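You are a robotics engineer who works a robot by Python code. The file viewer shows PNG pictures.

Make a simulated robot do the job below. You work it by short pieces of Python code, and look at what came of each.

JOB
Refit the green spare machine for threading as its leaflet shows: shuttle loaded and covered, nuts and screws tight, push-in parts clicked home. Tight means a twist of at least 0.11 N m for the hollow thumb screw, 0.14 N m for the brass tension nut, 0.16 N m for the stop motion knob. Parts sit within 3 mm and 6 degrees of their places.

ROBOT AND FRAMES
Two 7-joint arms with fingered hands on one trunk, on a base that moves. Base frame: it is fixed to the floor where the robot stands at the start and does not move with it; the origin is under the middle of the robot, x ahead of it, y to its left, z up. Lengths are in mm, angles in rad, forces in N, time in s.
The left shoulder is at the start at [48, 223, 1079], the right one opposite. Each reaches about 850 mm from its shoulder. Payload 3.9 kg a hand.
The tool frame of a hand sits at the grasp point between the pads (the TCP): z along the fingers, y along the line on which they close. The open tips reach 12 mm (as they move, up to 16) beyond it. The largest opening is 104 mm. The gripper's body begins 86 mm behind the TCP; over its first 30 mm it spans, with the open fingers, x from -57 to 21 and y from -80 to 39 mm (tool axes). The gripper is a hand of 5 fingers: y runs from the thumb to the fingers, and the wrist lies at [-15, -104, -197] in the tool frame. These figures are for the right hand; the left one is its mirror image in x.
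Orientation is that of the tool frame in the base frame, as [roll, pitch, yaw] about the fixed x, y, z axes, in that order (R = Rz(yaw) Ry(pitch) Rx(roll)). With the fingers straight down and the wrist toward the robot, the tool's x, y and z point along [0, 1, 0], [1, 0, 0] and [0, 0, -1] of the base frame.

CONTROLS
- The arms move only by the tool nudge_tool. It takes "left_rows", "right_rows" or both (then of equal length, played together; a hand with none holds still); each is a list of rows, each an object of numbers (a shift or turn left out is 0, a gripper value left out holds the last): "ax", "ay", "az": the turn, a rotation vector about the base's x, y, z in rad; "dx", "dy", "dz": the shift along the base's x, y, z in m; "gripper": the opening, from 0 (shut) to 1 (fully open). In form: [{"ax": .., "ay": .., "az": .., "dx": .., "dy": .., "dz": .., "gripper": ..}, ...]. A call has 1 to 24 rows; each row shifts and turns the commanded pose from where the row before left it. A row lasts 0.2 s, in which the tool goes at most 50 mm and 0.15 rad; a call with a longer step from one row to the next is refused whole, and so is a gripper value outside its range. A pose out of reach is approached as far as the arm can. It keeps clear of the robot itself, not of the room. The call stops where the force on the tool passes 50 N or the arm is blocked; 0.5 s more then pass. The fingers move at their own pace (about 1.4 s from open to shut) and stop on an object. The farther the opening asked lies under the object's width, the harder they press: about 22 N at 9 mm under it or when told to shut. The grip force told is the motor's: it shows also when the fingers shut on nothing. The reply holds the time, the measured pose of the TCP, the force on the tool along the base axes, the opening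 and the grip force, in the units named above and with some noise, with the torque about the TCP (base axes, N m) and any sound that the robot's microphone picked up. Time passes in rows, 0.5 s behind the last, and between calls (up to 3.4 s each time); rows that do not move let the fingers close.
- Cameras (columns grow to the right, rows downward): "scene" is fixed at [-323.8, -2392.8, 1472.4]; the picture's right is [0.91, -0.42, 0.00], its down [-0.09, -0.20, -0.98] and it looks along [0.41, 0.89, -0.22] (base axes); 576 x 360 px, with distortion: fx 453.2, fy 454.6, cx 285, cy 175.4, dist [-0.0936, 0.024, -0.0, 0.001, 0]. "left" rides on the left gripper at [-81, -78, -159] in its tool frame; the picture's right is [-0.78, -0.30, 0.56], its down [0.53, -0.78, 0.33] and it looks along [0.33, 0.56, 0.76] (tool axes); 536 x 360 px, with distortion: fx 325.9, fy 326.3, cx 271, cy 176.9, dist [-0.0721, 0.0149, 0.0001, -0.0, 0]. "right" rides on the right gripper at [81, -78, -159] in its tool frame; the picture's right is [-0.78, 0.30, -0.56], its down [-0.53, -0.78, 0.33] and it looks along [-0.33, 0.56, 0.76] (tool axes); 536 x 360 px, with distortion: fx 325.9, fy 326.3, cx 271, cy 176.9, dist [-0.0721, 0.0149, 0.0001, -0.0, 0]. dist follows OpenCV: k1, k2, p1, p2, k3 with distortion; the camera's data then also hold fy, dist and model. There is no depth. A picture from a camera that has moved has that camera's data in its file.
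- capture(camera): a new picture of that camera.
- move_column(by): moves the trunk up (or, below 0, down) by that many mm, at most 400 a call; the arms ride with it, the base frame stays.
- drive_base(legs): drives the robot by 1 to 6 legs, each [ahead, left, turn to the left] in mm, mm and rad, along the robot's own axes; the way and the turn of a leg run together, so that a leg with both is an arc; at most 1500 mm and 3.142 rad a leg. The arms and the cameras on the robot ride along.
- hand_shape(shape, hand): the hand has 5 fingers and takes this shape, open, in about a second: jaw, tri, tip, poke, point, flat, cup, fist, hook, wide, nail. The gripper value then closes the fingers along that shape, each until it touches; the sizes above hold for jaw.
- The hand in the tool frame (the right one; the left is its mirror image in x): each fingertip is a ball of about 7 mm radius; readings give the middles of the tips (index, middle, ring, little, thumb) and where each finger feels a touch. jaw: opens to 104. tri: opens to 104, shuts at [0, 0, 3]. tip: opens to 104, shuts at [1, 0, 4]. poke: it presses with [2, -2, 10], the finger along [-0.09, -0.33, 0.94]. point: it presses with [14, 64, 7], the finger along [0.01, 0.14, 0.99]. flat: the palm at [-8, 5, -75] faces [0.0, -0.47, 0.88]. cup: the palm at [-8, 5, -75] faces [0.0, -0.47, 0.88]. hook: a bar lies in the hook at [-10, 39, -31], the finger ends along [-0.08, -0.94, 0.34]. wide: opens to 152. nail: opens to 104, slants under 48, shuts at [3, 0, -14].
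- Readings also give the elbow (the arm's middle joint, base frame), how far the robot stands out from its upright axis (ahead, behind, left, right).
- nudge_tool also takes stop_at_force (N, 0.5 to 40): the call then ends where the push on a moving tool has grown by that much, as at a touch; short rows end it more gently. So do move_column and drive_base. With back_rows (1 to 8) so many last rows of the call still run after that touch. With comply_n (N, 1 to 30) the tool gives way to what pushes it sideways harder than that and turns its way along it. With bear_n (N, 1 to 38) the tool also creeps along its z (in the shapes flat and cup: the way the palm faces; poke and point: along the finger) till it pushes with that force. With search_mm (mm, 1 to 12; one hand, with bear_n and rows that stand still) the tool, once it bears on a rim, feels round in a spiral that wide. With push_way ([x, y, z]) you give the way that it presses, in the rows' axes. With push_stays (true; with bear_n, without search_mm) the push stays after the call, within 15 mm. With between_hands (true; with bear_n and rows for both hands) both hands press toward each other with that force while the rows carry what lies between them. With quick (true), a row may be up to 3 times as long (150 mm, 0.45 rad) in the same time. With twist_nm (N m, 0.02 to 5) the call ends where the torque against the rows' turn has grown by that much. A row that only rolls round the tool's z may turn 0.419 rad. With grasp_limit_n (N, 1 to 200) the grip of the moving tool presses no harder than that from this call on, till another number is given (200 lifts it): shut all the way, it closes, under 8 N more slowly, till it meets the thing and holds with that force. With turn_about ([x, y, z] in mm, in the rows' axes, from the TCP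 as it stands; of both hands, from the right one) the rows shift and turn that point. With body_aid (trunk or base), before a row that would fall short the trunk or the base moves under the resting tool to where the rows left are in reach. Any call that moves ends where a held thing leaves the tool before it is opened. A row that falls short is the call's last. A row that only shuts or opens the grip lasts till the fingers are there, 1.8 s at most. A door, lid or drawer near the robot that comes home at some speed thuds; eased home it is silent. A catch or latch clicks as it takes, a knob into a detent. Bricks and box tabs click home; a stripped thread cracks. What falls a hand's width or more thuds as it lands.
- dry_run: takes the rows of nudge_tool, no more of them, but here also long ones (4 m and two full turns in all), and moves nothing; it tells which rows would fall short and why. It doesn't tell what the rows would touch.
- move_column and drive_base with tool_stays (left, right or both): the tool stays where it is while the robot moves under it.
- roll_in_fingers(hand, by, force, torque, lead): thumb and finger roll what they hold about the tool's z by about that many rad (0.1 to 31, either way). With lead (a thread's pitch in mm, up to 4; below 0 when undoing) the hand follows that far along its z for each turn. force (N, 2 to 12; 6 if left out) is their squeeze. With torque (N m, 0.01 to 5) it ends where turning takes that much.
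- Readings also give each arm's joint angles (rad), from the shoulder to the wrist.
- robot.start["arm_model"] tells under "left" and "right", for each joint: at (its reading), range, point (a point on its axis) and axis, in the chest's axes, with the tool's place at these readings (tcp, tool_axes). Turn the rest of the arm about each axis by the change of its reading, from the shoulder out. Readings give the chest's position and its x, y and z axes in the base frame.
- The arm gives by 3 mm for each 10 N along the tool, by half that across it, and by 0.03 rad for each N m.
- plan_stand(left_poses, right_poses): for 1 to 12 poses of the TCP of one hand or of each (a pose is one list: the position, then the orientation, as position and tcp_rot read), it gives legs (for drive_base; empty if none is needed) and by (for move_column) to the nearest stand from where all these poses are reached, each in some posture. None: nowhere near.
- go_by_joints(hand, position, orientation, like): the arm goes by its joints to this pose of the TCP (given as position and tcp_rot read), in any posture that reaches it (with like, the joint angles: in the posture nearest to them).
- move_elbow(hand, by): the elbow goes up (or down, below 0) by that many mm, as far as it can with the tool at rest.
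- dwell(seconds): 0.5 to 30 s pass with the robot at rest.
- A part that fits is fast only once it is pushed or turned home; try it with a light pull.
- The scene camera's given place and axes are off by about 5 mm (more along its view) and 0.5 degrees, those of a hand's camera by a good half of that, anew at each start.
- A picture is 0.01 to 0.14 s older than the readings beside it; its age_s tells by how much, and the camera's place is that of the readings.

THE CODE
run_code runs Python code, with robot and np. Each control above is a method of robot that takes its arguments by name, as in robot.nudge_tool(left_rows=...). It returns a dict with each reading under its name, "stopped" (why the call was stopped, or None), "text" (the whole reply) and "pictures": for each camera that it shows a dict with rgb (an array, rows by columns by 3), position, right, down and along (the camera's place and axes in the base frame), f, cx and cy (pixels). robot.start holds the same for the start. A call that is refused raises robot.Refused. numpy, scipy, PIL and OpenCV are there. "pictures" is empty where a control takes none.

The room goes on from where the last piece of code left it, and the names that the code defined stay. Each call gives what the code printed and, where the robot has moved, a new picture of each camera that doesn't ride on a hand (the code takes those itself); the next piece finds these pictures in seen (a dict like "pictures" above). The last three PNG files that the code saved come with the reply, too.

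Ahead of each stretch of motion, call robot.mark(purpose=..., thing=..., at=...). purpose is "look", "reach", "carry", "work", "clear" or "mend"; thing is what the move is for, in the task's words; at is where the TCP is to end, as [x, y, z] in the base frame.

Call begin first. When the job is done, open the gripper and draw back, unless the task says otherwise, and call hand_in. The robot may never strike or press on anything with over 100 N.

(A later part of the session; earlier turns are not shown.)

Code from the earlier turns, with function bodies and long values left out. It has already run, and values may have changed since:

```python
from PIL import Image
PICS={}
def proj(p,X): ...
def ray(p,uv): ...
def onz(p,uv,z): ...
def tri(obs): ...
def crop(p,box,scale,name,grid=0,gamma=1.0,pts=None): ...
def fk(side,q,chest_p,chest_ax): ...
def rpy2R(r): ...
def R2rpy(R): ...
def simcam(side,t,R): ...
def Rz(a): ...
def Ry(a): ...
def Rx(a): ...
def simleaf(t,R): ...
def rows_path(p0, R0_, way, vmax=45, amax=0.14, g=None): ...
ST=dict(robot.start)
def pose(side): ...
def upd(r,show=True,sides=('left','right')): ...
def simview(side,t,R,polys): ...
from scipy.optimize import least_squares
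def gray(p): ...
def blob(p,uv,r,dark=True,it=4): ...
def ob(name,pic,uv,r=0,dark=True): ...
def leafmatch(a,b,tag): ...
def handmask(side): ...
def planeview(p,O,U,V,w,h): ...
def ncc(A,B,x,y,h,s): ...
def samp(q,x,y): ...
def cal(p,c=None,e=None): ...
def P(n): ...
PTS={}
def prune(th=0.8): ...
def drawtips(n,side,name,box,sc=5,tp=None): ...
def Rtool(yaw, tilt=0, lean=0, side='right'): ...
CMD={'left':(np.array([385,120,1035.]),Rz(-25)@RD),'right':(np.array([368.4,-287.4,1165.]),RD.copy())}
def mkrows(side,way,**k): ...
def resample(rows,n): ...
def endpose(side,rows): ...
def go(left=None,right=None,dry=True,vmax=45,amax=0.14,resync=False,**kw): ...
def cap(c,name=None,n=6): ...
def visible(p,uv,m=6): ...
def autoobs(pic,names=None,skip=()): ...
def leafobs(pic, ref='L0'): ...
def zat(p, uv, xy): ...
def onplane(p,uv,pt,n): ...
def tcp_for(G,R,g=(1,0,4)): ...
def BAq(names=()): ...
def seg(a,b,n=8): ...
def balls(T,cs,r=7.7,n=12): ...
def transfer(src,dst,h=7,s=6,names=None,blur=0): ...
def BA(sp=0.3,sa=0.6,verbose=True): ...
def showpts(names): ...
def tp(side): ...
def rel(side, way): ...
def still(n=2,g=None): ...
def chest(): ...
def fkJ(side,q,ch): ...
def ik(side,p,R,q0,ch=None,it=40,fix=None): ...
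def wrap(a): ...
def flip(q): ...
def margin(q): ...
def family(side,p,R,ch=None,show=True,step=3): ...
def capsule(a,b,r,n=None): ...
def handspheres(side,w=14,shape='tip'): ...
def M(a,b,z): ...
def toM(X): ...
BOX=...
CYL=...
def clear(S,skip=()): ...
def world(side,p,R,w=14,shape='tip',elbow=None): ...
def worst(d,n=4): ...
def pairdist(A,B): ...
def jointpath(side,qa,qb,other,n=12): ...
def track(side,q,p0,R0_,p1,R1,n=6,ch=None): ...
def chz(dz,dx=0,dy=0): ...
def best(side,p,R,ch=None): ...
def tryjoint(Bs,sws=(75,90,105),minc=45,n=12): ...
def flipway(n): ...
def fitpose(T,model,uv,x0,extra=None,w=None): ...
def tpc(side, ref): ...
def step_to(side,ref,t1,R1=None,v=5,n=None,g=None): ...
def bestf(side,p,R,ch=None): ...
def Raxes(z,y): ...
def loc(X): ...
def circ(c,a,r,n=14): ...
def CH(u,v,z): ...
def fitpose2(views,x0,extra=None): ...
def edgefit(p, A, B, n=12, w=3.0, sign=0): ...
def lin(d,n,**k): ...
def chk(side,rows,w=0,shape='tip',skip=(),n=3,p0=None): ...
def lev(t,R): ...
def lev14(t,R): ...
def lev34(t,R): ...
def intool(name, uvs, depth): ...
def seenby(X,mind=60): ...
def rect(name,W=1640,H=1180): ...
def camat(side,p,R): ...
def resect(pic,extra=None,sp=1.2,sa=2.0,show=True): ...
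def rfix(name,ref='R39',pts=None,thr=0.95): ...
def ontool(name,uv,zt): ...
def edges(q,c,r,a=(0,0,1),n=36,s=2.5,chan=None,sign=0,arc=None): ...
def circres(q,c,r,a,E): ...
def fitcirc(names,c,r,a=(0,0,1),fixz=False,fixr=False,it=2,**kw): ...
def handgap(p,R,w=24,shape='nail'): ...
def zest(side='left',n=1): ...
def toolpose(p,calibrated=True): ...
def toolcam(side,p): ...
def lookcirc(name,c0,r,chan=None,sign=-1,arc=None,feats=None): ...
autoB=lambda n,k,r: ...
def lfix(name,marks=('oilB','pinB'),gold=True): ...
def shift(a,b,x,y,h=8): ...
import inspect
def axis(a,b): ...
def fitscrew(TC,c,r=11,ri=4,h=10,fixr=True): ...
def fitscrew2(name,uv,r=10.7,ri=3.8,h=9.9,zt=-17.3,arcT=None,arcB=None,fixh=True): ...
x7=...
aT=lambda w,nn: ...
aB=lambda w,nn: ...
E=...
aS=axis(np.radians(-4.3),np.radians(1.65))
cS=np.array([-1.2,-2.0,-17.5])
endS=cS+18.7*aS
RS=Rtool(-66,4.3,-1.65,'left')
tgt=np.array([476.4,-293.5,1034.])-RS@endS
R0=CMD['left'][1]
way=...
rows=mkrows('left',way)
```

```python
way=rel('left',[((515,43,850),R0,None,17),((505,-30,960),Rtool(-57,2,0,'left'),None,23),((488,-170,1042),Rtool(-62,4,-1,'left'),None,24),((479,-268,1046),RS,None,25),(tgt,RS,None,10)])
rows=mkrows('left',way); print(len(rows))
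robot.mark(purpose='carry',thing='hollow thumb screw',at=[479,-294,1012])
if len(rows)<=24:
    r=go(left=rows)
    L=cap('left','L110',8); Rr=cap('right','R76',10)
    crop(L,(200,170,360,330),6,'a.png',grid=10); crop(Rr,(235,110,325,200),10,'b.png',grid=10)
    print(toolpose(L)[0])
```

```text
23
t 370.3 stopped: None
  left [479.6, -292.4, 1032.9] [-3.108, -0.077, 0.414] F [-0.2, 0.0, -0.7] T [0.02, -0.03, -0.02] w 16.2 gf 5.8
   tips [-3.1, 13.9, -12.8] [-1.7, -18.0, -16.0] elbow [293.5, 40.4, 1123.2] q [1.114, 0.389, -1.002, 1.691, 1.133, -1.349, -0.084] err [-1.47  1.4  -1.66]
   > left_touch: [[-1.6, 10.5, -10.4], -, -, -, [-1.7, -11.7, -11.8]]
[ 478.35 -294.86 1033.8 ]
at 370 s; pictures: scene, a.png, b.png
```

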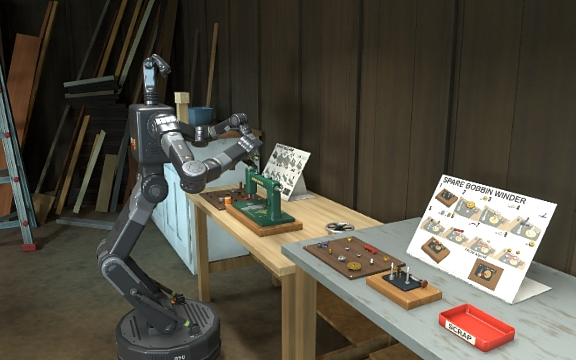

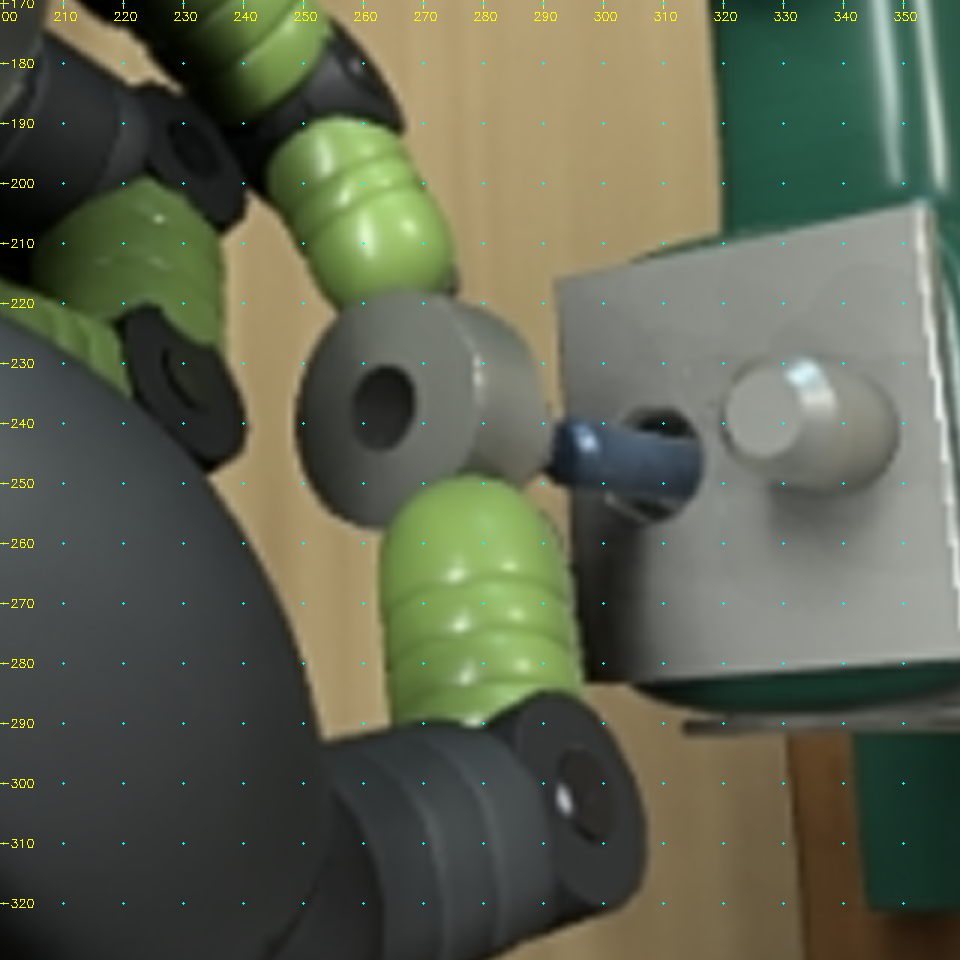

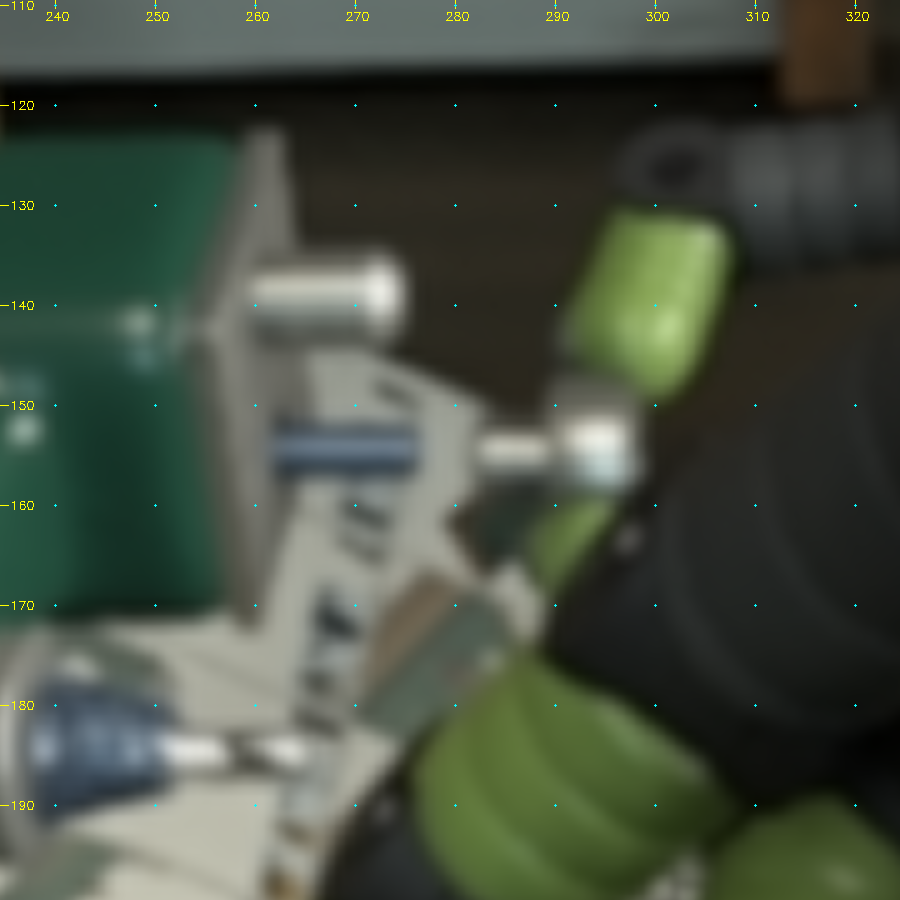

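```python
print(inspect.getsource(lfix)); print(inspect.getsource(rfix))
aT2=lambda w,nn: not (w[0]>262 and w[1]>246) and (nn[0]<0.3) 
p=PICS['L110']; TC=toolcam('left',p)
# project expected screw
def screwpts(c,a): return np.vstack([circ(c,a,10.7,20),circ(c,a,3.78,10),circ(c+9.7*a,a,10.7,20),[c+18.7*a],[c+28*a],[c+45*a]])
print(proj(TC,[cS,endS,cS+28*aS,cS+45*aS]))
crop(p,(240,205,330,275),11,'a.png',grid=10,pts=proj(TC,screwpts(cS,aS)))
try: rfix('R76')
except Exception as e: print(e)
try: lfix('L110')
except Exception as e: print('lfix',e)
print(proj(P('L110'),[[476.4,-293.5,1024],holeP]), proj(P('R76'),[[476.4,-293.5,1024],holeP,[476.4,-293.5,1033],[476.4,-293.5,1052]]))
crop(PICS['R76'],(255,135,305,175),20,'b.png',grid=5)
```

```text
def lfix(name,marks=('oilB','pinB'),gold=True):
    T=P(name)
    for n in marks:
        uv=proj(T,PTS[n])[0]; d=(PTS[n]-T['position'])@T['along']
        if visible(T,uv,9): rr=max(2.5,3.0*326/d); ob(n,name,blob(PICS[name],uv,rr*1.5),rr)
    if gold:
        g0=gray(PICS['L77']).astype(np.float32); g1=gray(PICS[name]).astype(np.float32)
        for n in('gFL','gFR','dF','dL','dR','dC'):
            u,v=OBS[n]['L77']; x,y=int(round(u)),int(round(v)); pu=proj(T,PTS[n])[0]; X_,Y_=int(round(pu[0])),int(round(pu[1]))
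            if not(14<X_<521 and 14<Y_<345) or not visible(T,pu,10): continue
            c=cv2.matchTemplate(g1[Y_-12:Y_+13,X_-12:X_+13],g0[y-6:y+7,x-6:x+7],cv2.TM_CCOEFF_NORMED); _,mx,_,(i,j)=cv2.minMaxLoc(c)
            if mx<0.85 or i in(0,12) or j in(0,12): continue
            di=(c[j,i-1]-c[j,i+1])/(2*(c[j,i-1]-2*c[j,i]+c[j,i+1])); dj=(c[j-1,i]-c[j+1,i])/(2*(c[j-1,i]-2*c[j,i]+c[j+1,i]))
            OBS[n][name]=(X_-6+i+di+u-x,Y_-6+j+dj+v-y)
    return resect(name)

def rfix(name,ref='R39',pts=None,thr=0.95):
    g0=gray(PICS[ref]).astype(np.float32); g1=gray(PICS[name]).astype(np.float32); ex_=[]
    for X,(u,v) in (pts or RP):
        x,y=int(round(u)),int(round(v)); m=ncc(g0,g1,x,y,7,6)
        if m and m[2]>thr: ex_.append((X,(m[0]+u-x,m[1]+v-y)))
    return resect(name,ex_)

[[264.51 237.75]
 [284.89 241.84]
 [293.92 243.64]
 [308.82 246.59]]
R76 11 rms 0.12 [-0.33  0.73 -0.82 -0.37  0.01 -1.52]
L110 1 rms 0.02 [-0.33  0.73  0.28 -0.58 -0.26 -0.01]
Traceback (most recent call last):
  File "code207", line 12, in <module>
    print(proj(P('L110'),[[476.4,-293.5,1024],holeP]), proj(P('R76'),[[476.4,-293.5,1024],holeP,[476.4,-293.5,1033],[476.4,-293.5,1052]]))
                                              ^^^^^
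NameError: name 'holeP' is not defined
at 370 s; pictures: a.png
```

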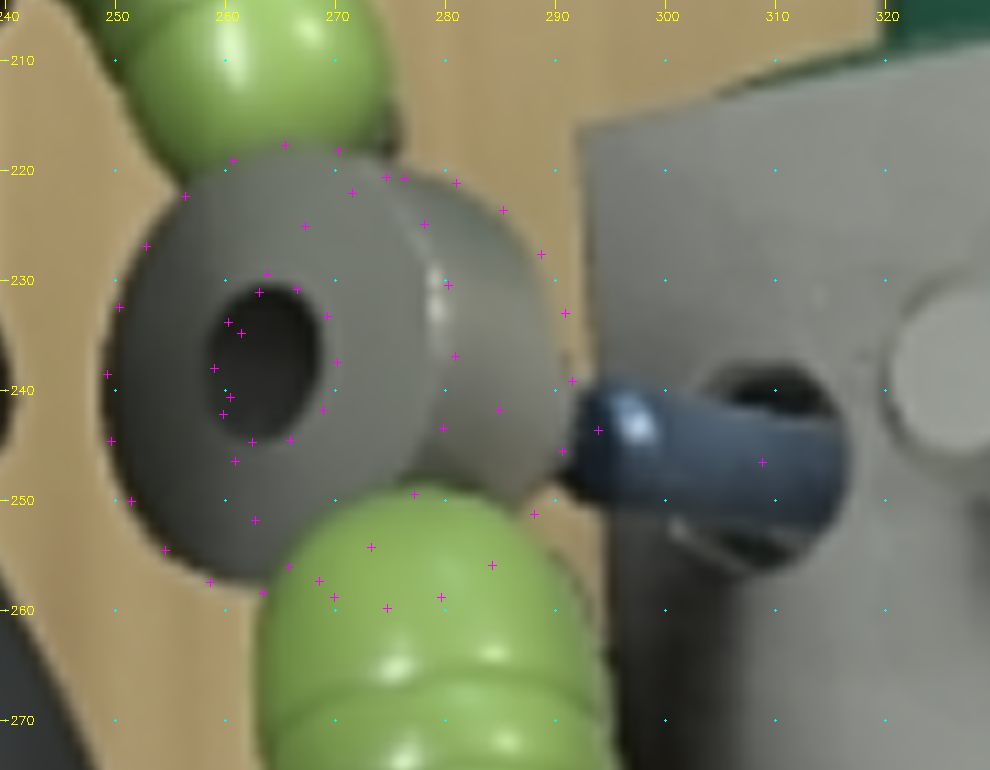

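```python
def fitscrew3(name,uv,r=10.7,ri=3.78,h=9.7,zt=-17.5,arcT=None,arcB=None,sT=1,sB=1,x0=None):
    p=PICS[name]; TC=toolcam('left',p); c=ontool(name,uv,zt)
    x=np.r_[c,-0.07,0.03] if x0 is None else x0.copy()
    for it,s in enumerate((2.5,1.5,1.5)):
        a=axis(x[3],x[4])
        E1=edges(TC,x[:3],r,a,n=60,s=s,sign=sT,arc=arcT); E2=edges(TC,x[:3],ri,a,n=30,s=s,sign=1); E3=edges(TC,x[:3]+a*h,r,a,n=60,s=s,sign=sB,arc=arcB)
        def f(x):
            a=axis(x[3],x[4])
            return np.r_[circres(TC,x[:3],r,a,E1)/.2,circres(TC,x[:3],ri,a,E2)/.3,circres(TC,x[:3]+a*h,r,a,E3)/.3,(x[2]-zt)/0.2]
        S=least_squares(f,x,loss='soft_l1'); x=S.x
    print(name,len(E1),len(E2),len(E3),'c',x[:3].round(2),'tilt',np.degrees(x[3:5]).round(1),'rms',np.sqrt((S.fun**2).mean()).round(2))
    return x,np.vstack([E1,E2,E3])
x,E=fitscrew3('L110',(263.5,237.5),arcT=lambda w,nn: w[0]<261 and w[1]>223,arcB=lambda w,nn: w[0]>278 and w[1]<240 and nn[0]>0)
a=axis(x[3],x[4]); c=x[:3]
print(proj(TC,[c,c+18.7*a,c+28*a,c+45*a]))
hP=PTS['holeP']; print(hP)
print(proj(P('L110'),[[476.4,-293.5,1024],hP]), proj(P('R76'),[[476.4,-293.5,1024],hP,[476.4,-293.5,1033],[476.4,-293.5,1052]]))
tt,RR=toolpose(PICS['L110']); print(tt+RR@c,tt+RR@(c+18.7*a),RR@a); print(proj(P('R76'),[tt+RR@c,tt+RR@(c+9.7*a),tt+RR@(c+18.7*a)]))
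crop(p,(240,205,330,275),11,'a.png',grid=10,pts=np.vstack([E,proj(P('L110'),circ(hP,(0,0,1),5.75,16)),proj(P('L110'),circ(np.array([476.4,-293.5,1024]),(0,0,1),3.2,10))]))
crop(PICS['R76'],(255,135,305,175),20,'b.png',grid=5)
```

```text
L110 23 30 14 c [ -0.59  -1.44 -17.39] tilt [-5.8  0.2] rms 1.08
[[263.44 237.41]
 [284.75 241.81]
 [294.22 243.76]
 [309.91 246.96]]
[ 476.51 -293.42 1006.81]
[[292.49 243.94]
 [307.52 246.95]] [[276.53 154.57]
 [263.   154.64]
 [283.7  154.56]
 [299.02 154.54]]
[ 476.85 -294.12 1050.95] [ 476.2  -293.83 1032.26] [-0.03  0.02 -1.  ]
[[298.14 155.13]
 [290.3  154.84]
 [283.07 154.57]]
at 370 s; pictures: a.png, b.png
```

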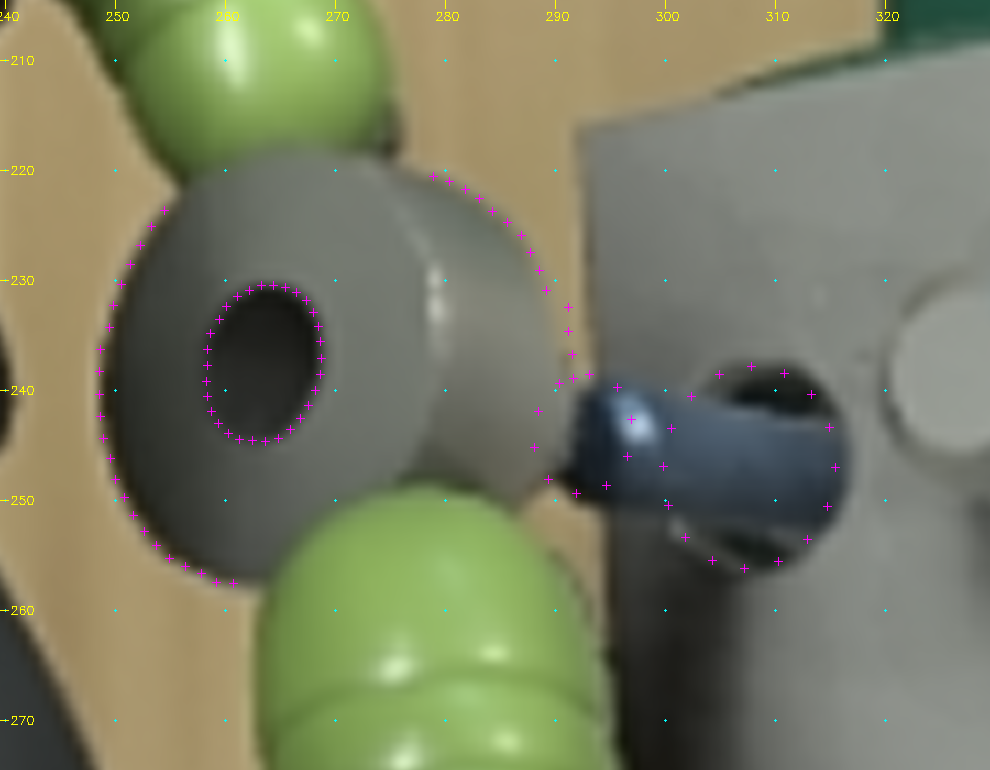

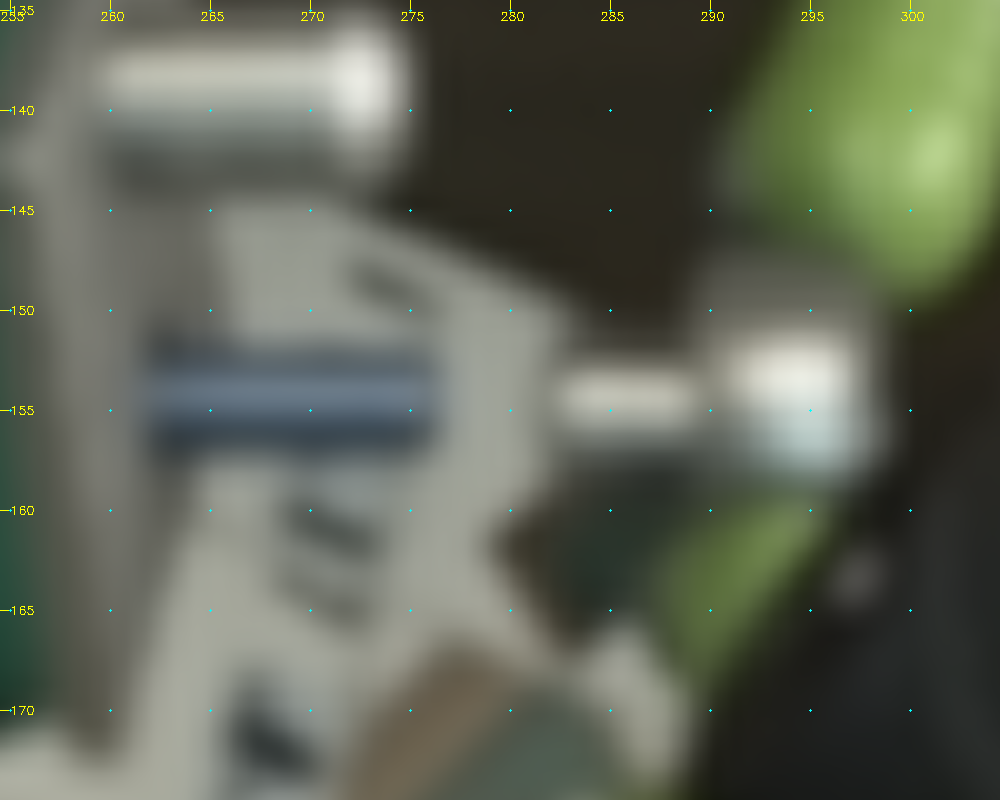

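```python
aS=axis(np.radians(-5.5),np.radians(0.6)); cS=c.copy(); endS=cS+18.7*aS
RS2=Rtool(-66,5.5,-0.6,'left')
# keep the stub end fixed while re-tilting, then shift it by the measured offset
p0,R0=CMD['left']; e0=p0+R0@endS
p1=e0+np.array([0.0,0.6,-6.0])-RS2@endS
p2=p1+np.array([0,0,-24.])
robot.mark(purpose='carry',thing='hollow thumb screw',at=[478,-294,1005])
r=go(left=mkrows('left',[(p1,RS2,None,3),(p2,RS2,None,3)]),stop_at_force=2.5)
L=cap('left','L111',8); Rr=cap('right','R77',10)
crop(L,(220,190,340,310),8,'a.png',grid=10); crop(Rr,(245,125,305,185),15,'b.png',grid=5)
print(toolpose(L)[0])
```

```text
t 373.1 stopped: stopped in row 10 (left hand): the force on the tool changed by as much as was asked; the commanded pose now lies on the row's line, as far along as the tool got
  left [479.6, -292.9, 1004.9] [-3.125, -0.1, 0.418] F [-0.5, -0.9, 0.1] T [-0.03, -0.06, -0.02] w 16.9 gf 6.5
   tips [-3.1, 13.9, -12.8] [-3.5, -19.1, -14.7] elbow [285.1, 44.4, 1107.1] q [1.054, 0.407, -1.023, 1.707, 1.072, -1.281, -0.099] err [0. 0. 0.]
   > left_touch: [[-1.9, 9.7, -11.4], -, -, -, [-1.4, -12.3, -11.8]]
   > stopped in row 10 (left hand): the force on the tool changed by as much as was asked; the commanded pose now lies on the row's line, as far along as the tool got
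[ 480.37 -293.95 1005.89]
at 373 s; pictures: scene, a.png, b.png
```

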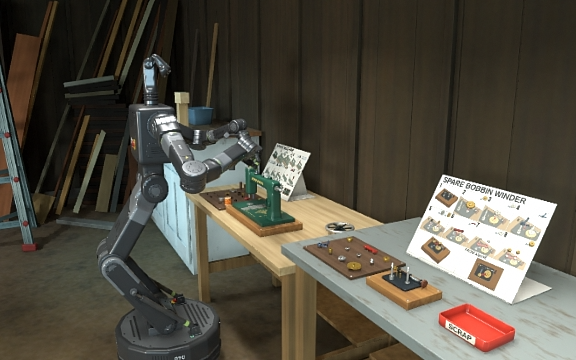

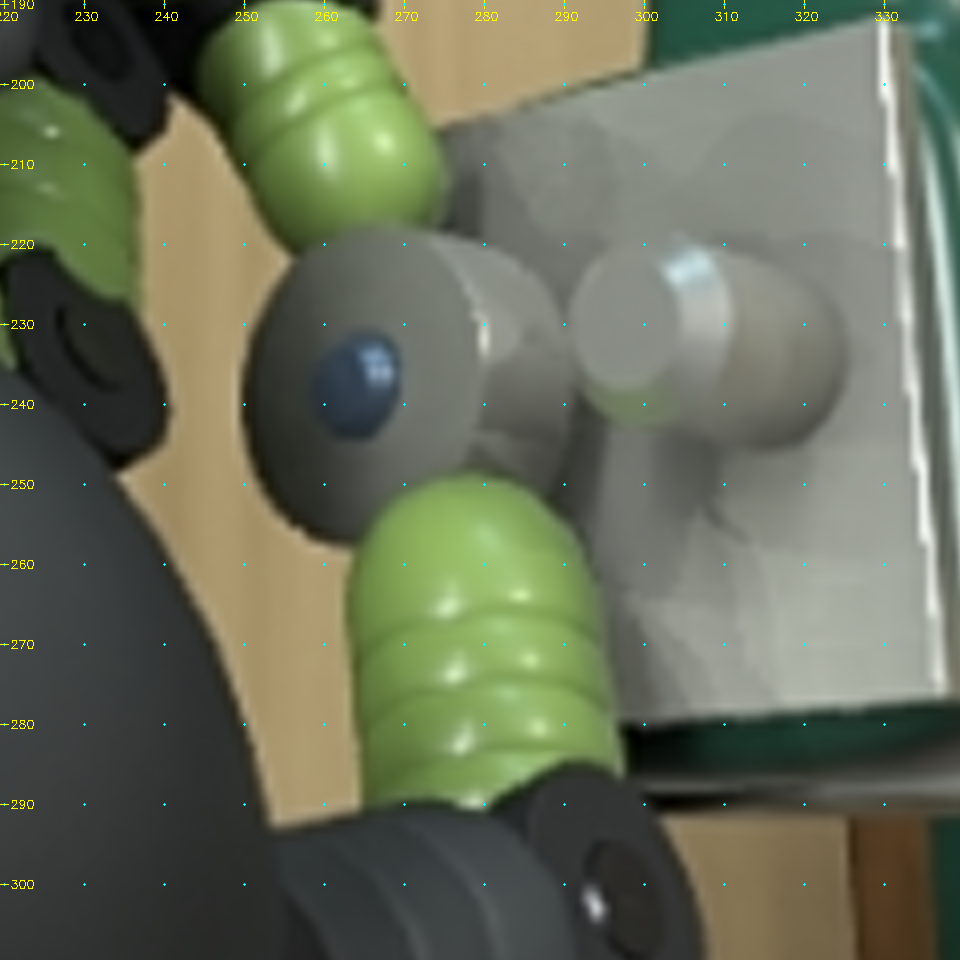

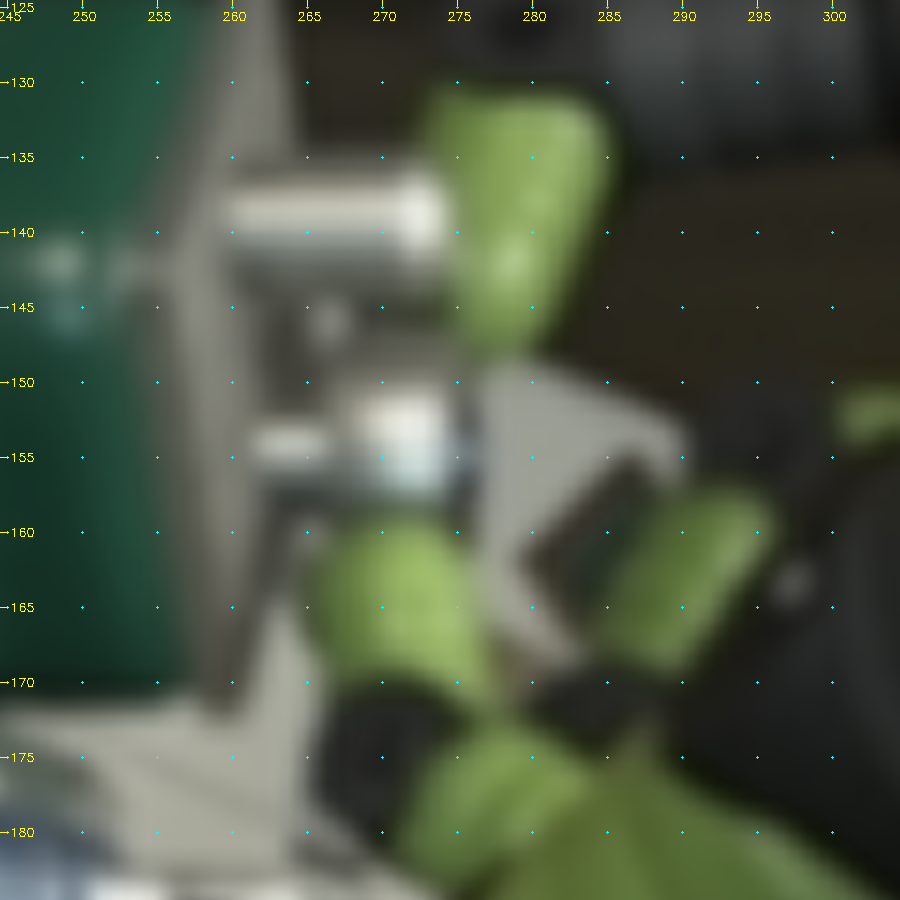

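```python
p0,R0=CMD['left']; mid=p0+R0@(cS+5*aS)
RU=Rtool(-66,0,0,'left'); p1=mid-RU@np.array([-1.3,-1.3,-11.0])
print(p0,p1)
robot.mark(purpose='work',thing='hollow thumb screw',at=[float(v) for v in p1.round()])
rows=[{'gripper':0.22}]+mkrows('left',[(p1,RU,0.22,3)],amax=0.06)
r=go(left=rows)
cap('right','R78',8); cap('left','L112',6)
r=robot.roll_in_fingers(hand='left',by=9.4,force=7,torque=0.14,lead=1.0); upd(r,sides=('left',)); CMD['left']=pose('left'); print(r['text'])
L=cap('left','L113',8); Rr=cap('right','R79',10)
Image.fromarray(np.hstack([crop(PICS[k],(230,190,330,300),6,None,grid=10) for k in('L112','L113')])).save('a.png')
Image.fromarray(np.hstack([crop(PICS[k],(250,125,295,185),13,None,grid=5) for k in('R78','R79')])).save('b.png')
```

```text
[ 479.6 -292.9 1004.9] [ 478.73 -293.41 1006.17]
t 374.7 stopped: None
  left [479.2, -291.9, 1006.2] [3.14, -0.001, 0.419] F [0.4, 0.7, 0.5] T [0.02, -0.01, -0.01] w 23.1 gf 0.0
   tips [-1.7, 19.0, -14.5] [-1.6, -18.9, -15.1] elbow [285.2, 46.4, 1106.8] q [1.047, 0.401, -0.986, 1.648, 1.171, -1.283, -0.133] err [0.47 1.51 0.03]
   > left_touch: [-, -, -, -, [-1.1, -12.0, -15.3]]
t 412.9 stopped: None
  left [479.4, -293.3, 1003.4] [3.138, 0.001, 0.419] F [-0.2, 0.3, 0.9] T [-0.01, 0.07, 0.02] w 24.1 gf 0.1
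clock: 412.9
left_position: [479.4, -293.3, 1003.4]
left_tcp_rot: [3.138, 0.001, 0.419]
left_wrist_force: [-0.2, 0.3, 0.9]
left_mean force: [0.04, 1.5, 0.18]
left_ft_torque: [-0.01, 0.07, 0.02]
left_grip_width: 24.1
left_gripper_force: 0.1
left_shape: nail
left_fingertips: [[-2.8, 19.4, -13.1], [8.4, -3.8, -50.9], [24.4, -7.5, -57.8], [36.4, -7.2, -64.8], [-2.6, -19.9, -15.1]]
left_joint angles: [1.044, 0.4, -0.986, 1.646, 1.171, -1.278, -0.134]
left_elbow: [286.9, 42.5, 1105.3]
right_position: [401.5, -502.3, 1047.6]
right_tcp_rot: [2.876, 0.788, -3.055]
right_wrist_force: [-0.4, -0.4, 0.5]
right_mean force: [0.04, -0.13, -0.06]
right_ft_torque: [0.0, -0.02, -0.02]
right_grip_width: 20.6
right_gripper_force: 0.1
right_shape: tip
right_fingertips: [[-0.2, 16.7, 4.4], [-8.5, -4.3, -46.8], [-25.5, -7.1, -56.4], [-37.0, -7.0, -62.4], [-0.1, -18.2, 3.0]]
right_joint angles: [0.136, 1.089, -0.117, 2.124, -1.283, 0.922, 1.491]
right_elbow: [48.0, -799.5, 1104.4]
trunk travel left (down, up): [-366.0, 25.0]
robot x, y, heading: [1.2, -285.7, -0.007]
stands out: [546.0, 322.0, 411.0, 593.0]
chest position: [-28.1, -291.3, 1252.6]
chest axes: [[1.0, -0.0032, -0.0039], [0.0032, 1.0, 0.0011], [0.0039, -0.0011, 1.0]]
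fingers rolled: 9.355
strokes: 18
at 413 s; pictures: scene, a.png, b.png
```

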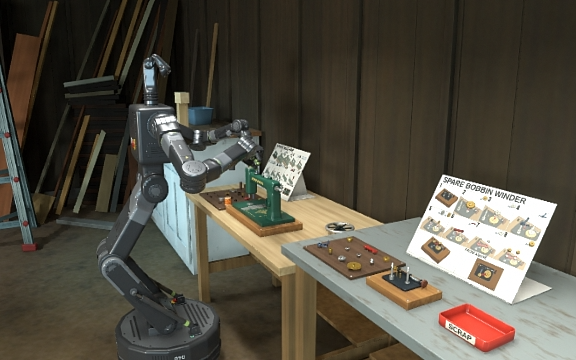

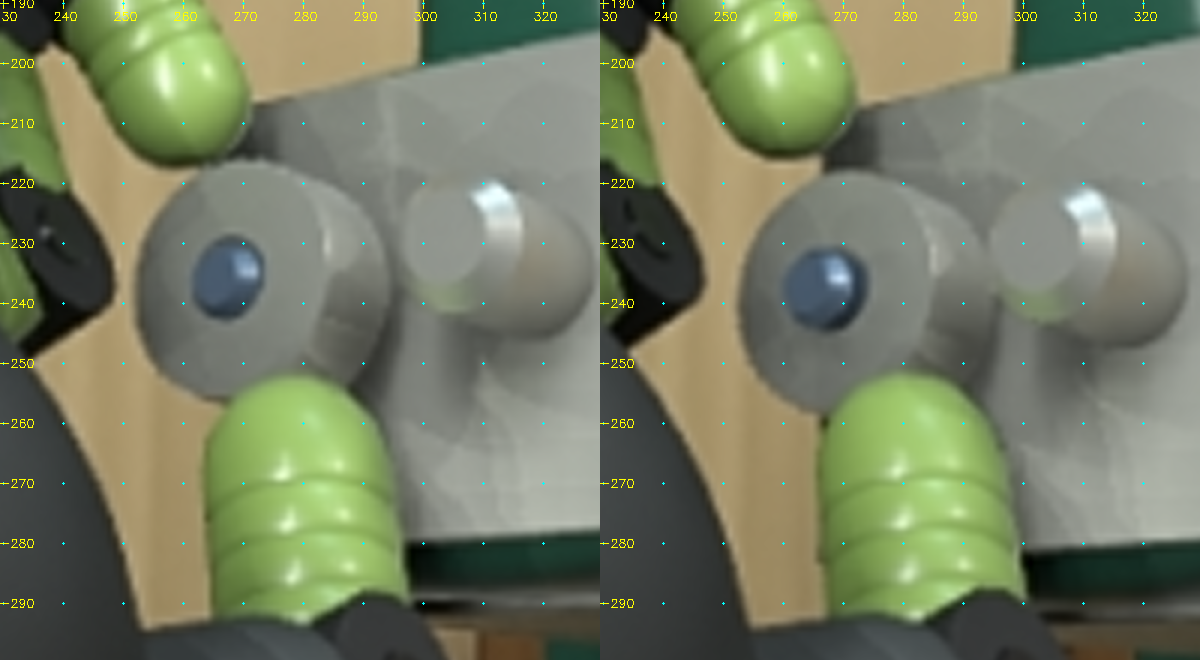

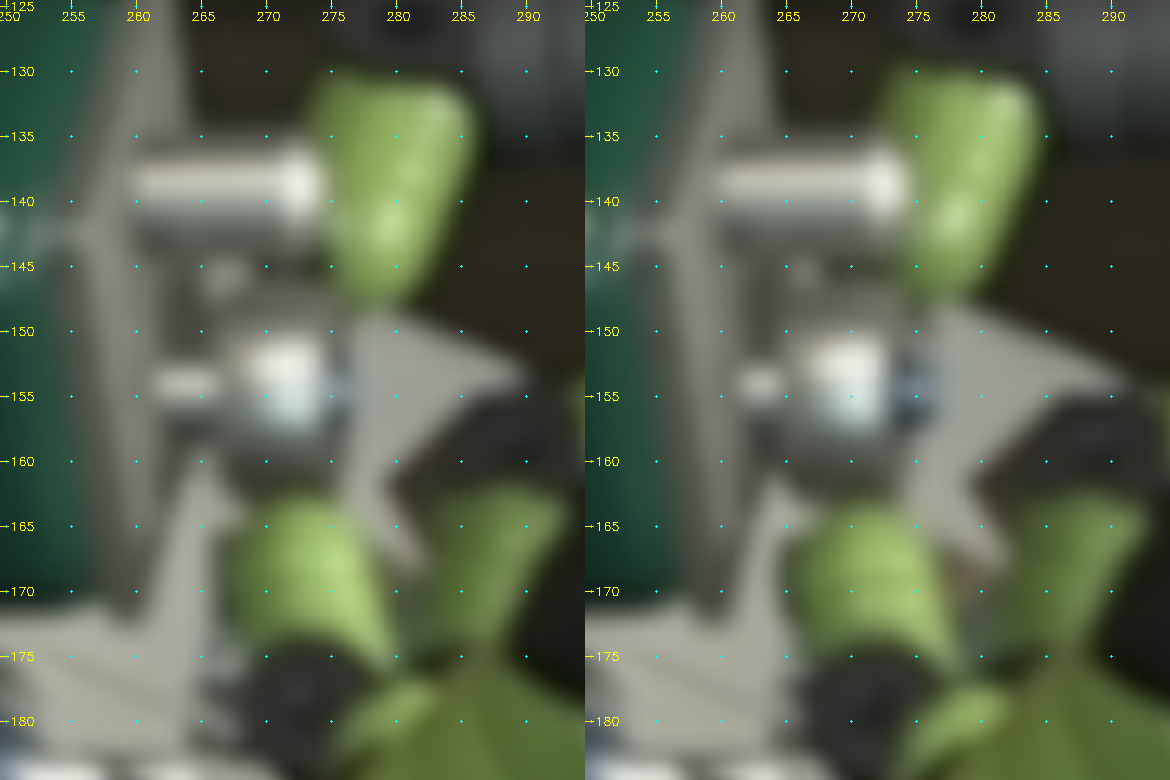

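```python
r=robot.roll_in_fingers(hand='left',by=22,force=7,torque=0.14,lead=0.9); upd(r,sides=('left',)); CMD['left']=pose('left')
def tail(r): print('\n'.join(l for l in r['text'].split('\n') if not l.startswith(('clock','left_','right_','trunk','robot x','stands','chest')) or 'touch' in l))
tail(r)
L=cap('left','L114',8); Rr=cap('right','R80',10)
Image.fromarray(np.hstack([crop(PICS[k],(230,190,330,300),6,None,grid=10) for k in('L113','L114')])).save('a.png')
Image.fromarray(np.hstack([crop(PICS[k],(250,125,295,185),13,None,grid=5) for k in('R79','R80')])).save('b.png')
```

```text
t 464.9 stopped: the twist at the wrist rose to the torque asked for
  left [479.9, -294.1, 998.8] [3.131, 0.003, -0.419] F [-0.6, 0.1, 1.9] T [-0.02, 0.0, 0.02] w 24.5 gf 0.0
left_touch: [[-6.2, 15.3, -5.8], -, -, -, -]
fingers rolled: 9.442
strokes: 18
stopped: the twist at the wrist rose to the torque asked for
at 465 s; pictures: scene, a.png, b.png
```

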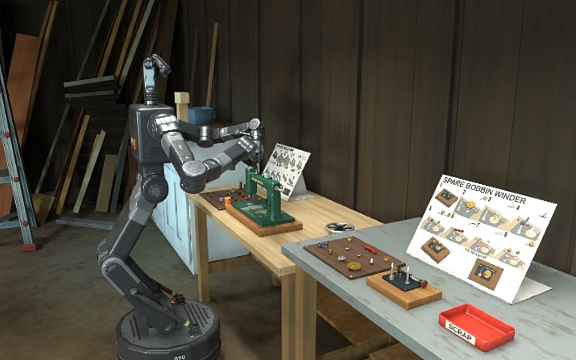

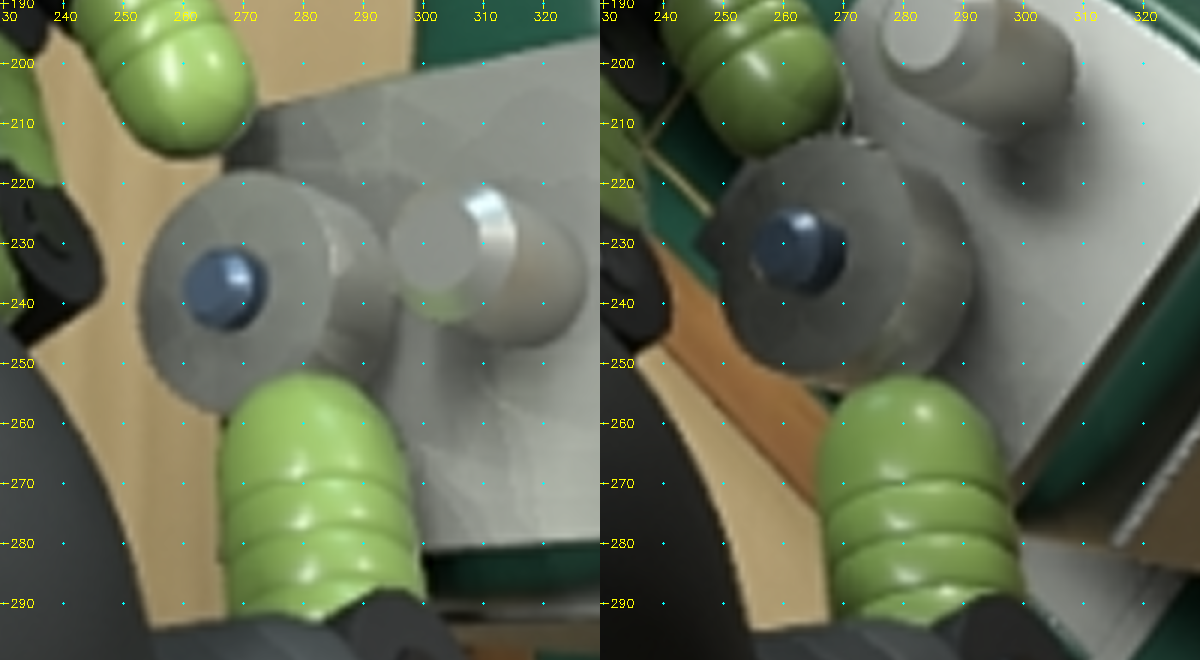

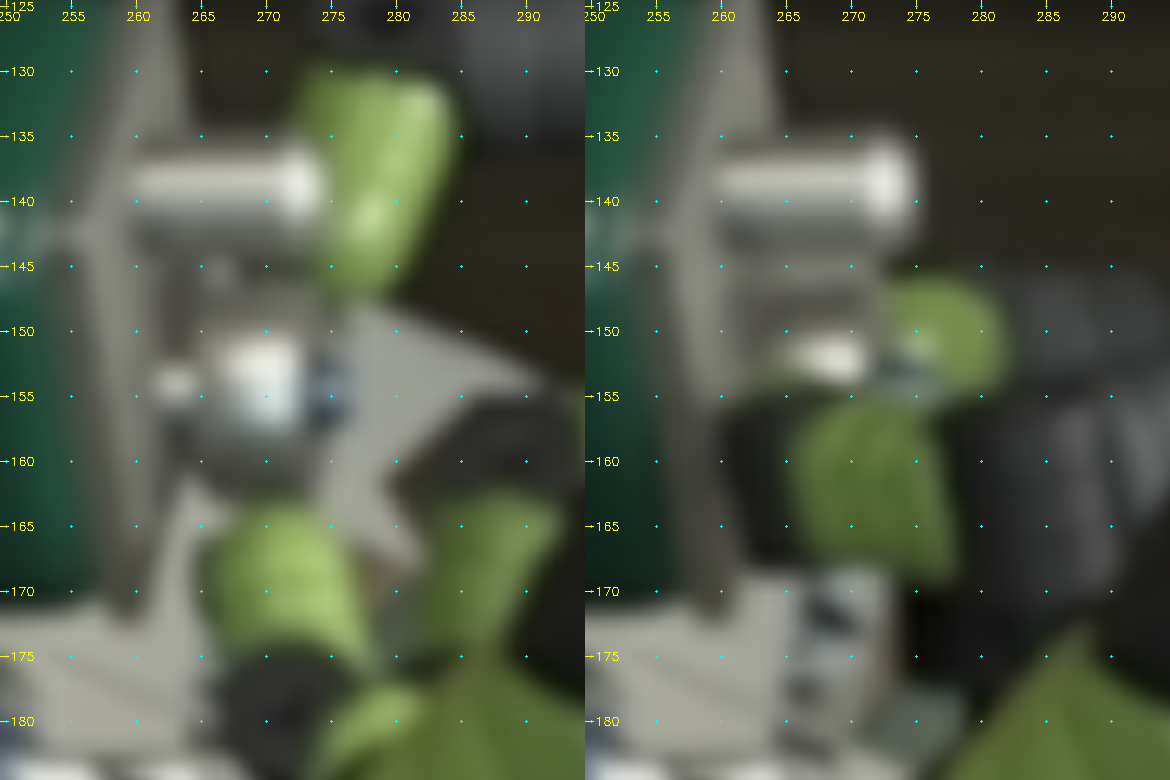

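```python
L=PICS['L114']; crop(L,(0,0,536,360),2,'a.png'); crop(L,(235,195,315,275),12,'b.png',grid=10)
tt,RR=toolpose(L); print(tt)
T=P('L114'); print(proj(T,[[476.4,-293.5,1024],[476.4,-293.5,1019],[453.4,-294.5,1025.5]]))
print(ST["left joints allow a turn about the tool's z of"])
r=robot.capture(camera='left'); print(r['text'][:600])
```

```text
[ 479.81 -294.45 1000.05]
[[259.3  228.56]
 [264.88 230.63]
 [283.05 190.98]]
[2.618, -3.142]
taken
at 465 s; pictures: a.png, b.png
```

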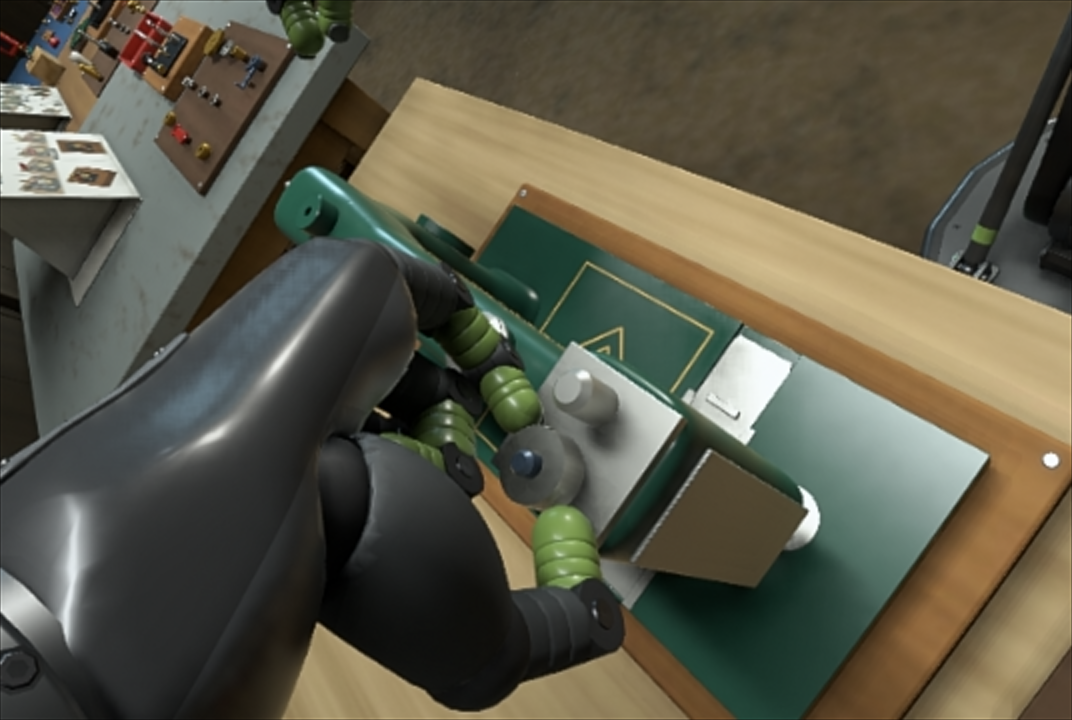

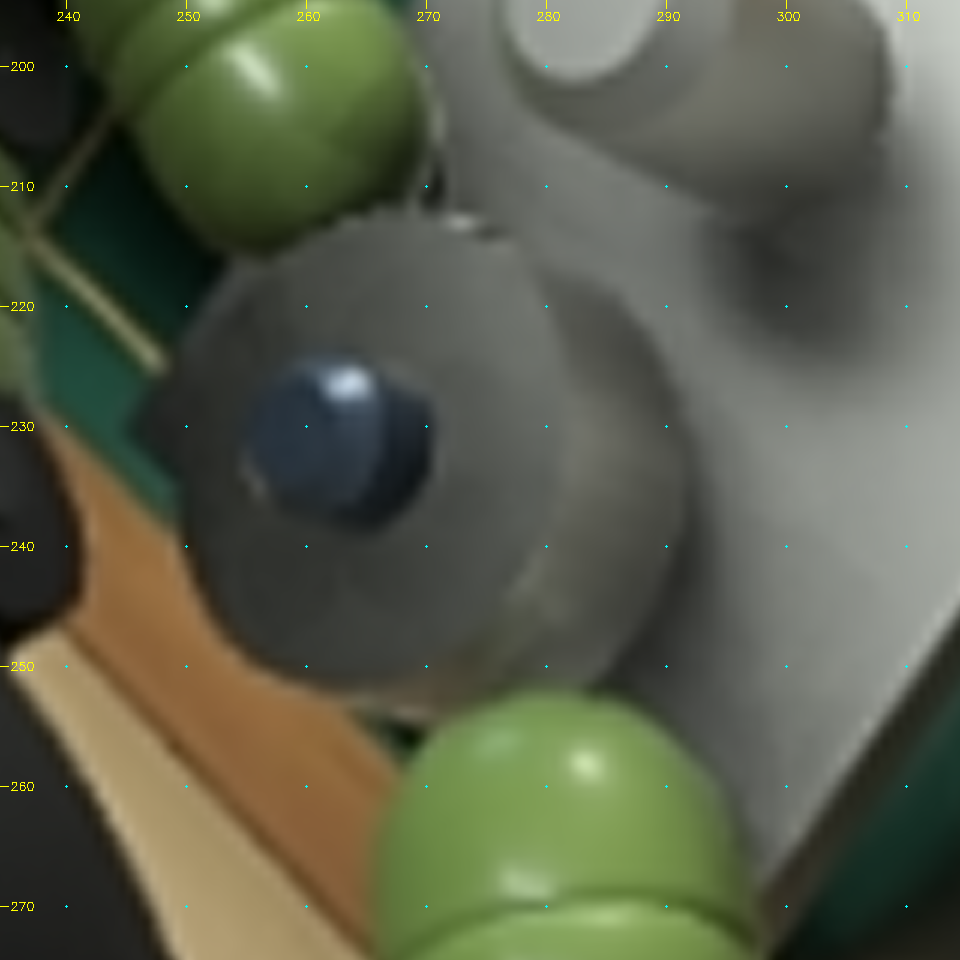

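```python
ct=ontool('L114',(265.2,231.7),-19.5); print(ct)
p0,R0=CMD['left']; ax=p0+R0@np.r_[ct[:2],0]
RU=Rtool(-84,0,0,'left'); g=np.array([-1.5,-1.2,0])
p1=ax-RU@g; p1[2]=p0[2]+4.2
robot.mark(purpose='work',thing='hollow thumb screw',at=[float(v) for v in p1.round()])
pm=ax-R0@g; pm[2]=p0[2]+3.5
rows=mkrows('left',[(pm,R0,0.25,4),(p1,RU,0.25,4)],amax=0.14)
r=go(left=rows)
L=cap('left','L115',6); print(ontool('L115',(265,238),-15.3)); crop(L,(230,190,330,300),8,'a.png',grid=10)
```

```text
[ -3.84  -0.23 -19.5 ]
t 466.6 stopped: None
  left [477.0, -294.2, 1003.5] [3.139, 0.003, 0.107] F [-0.5, 0.1, 0.8] T [0.01, 0.0, 0.0] w 26.0 gf 0.0
   tips [-2.2, 20.1, -12.7] [-3.1, -20.7, -14.8] elbow [289.6, 30.7, 1114.2] q [1.066, 0.36, -0.96, 1.51, 1.374, -1.349, -0.531] err [-1.1  -0.83  0.5 ]
[ -0.21  -1.15 -15.3 ]
at 467 s; pictures: scene, a.png
```

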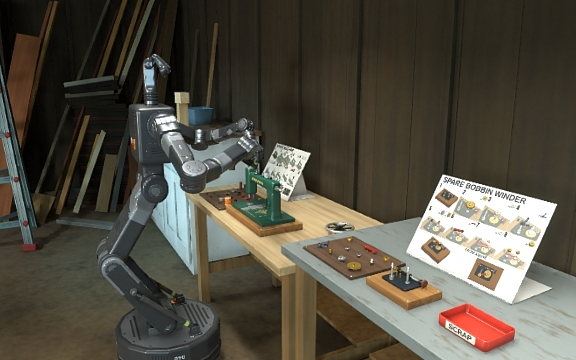

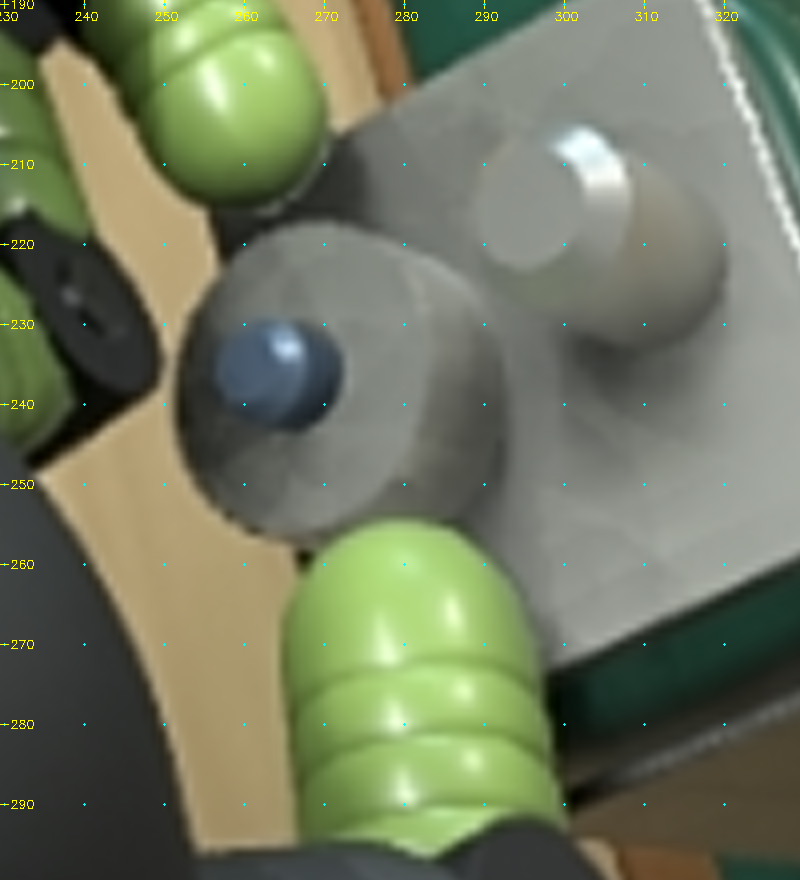

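```python
print(ontool('L115',(267.3,237),-15.6))
r=go(left=[{'gripper':0.0}],grasp_limit_n=16)
R0=CMD['left'][1]; ab=R0@np.array([-1.6,-1.2,-11])
r=go(left=[{'az':-0.03} for _ in range(16)],twist_nm=0.14,turn_about=[float(v) for v in ab],resync=True)
print(r['left_ft_torque'],r['left_tcp_rot'])
Rr=cap('right','R81',10); L=cap('left','L116',6); crop(L,(230,190,330,300),8,'a.png',grid=10); crop(Rr,(250,125,295,185),13,'b.png',grid=5)
```

```text
[ -1.9   -1.51 -15.6 ]
t 467.5 stopped: None
  left [477.4, -294.5, 1003.2] [3.14, 0.0, 0.103] F [-1.2, -1.0, 0.2] T [0.0, -0.02, 0.01] w 17.2 gf 12.3
   tips [-3.1, 14.8, -14.3] [-2.3, -17.4, -15.1] elbow [289.6, 30.7, 1114.2] q [1.066, 0.36, -0.96, 1.508, 1.375, -1.349, -0.536] err [-0.7  -1.13  0.2 ]
   > left_mean force: [-0.42, -0.57, 0.23]
   > left_touch: [[-0.8, 10.1, -10.3], -, -, -, [0.2, -10.9, -10.1]]
   > right_mean force: [0.28, -0.23, 0.14]
t 472.6 stopped: stopped in row 14 (left hand): the torque grew by the amount asked; the commanded pose is now the measured one
  left [477.0, -294.6, 1003.5] [-3.137, 0.003, -0.285] F [-1.4, -0.9, 0.4] T [0.02, -0.01, 0.15] w 15.1 gf 16.3
   tips [-2.9, 15.1, -14.0] [-4.0, -17.1, -14.5] elbow [306.4, 3.4, 1124.9] q [1.129, 0.269, -0.963, 1.293, 1.55, -1.518, -0.981] err [0. 0. 0.]
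   > left_touch: [[0.3, 9.7, -9.1], -, -, -, [-1.5, -10.9, -9.4]]
   > stopped in row 14 (left hand): the torque grew by the amount asked; the commanded pose is now the measured one
[0.02, -0.01, 0.15] [-3.137, 0.003, -0.285]
at 473 s; pictures: scene, a.png, b.png
```

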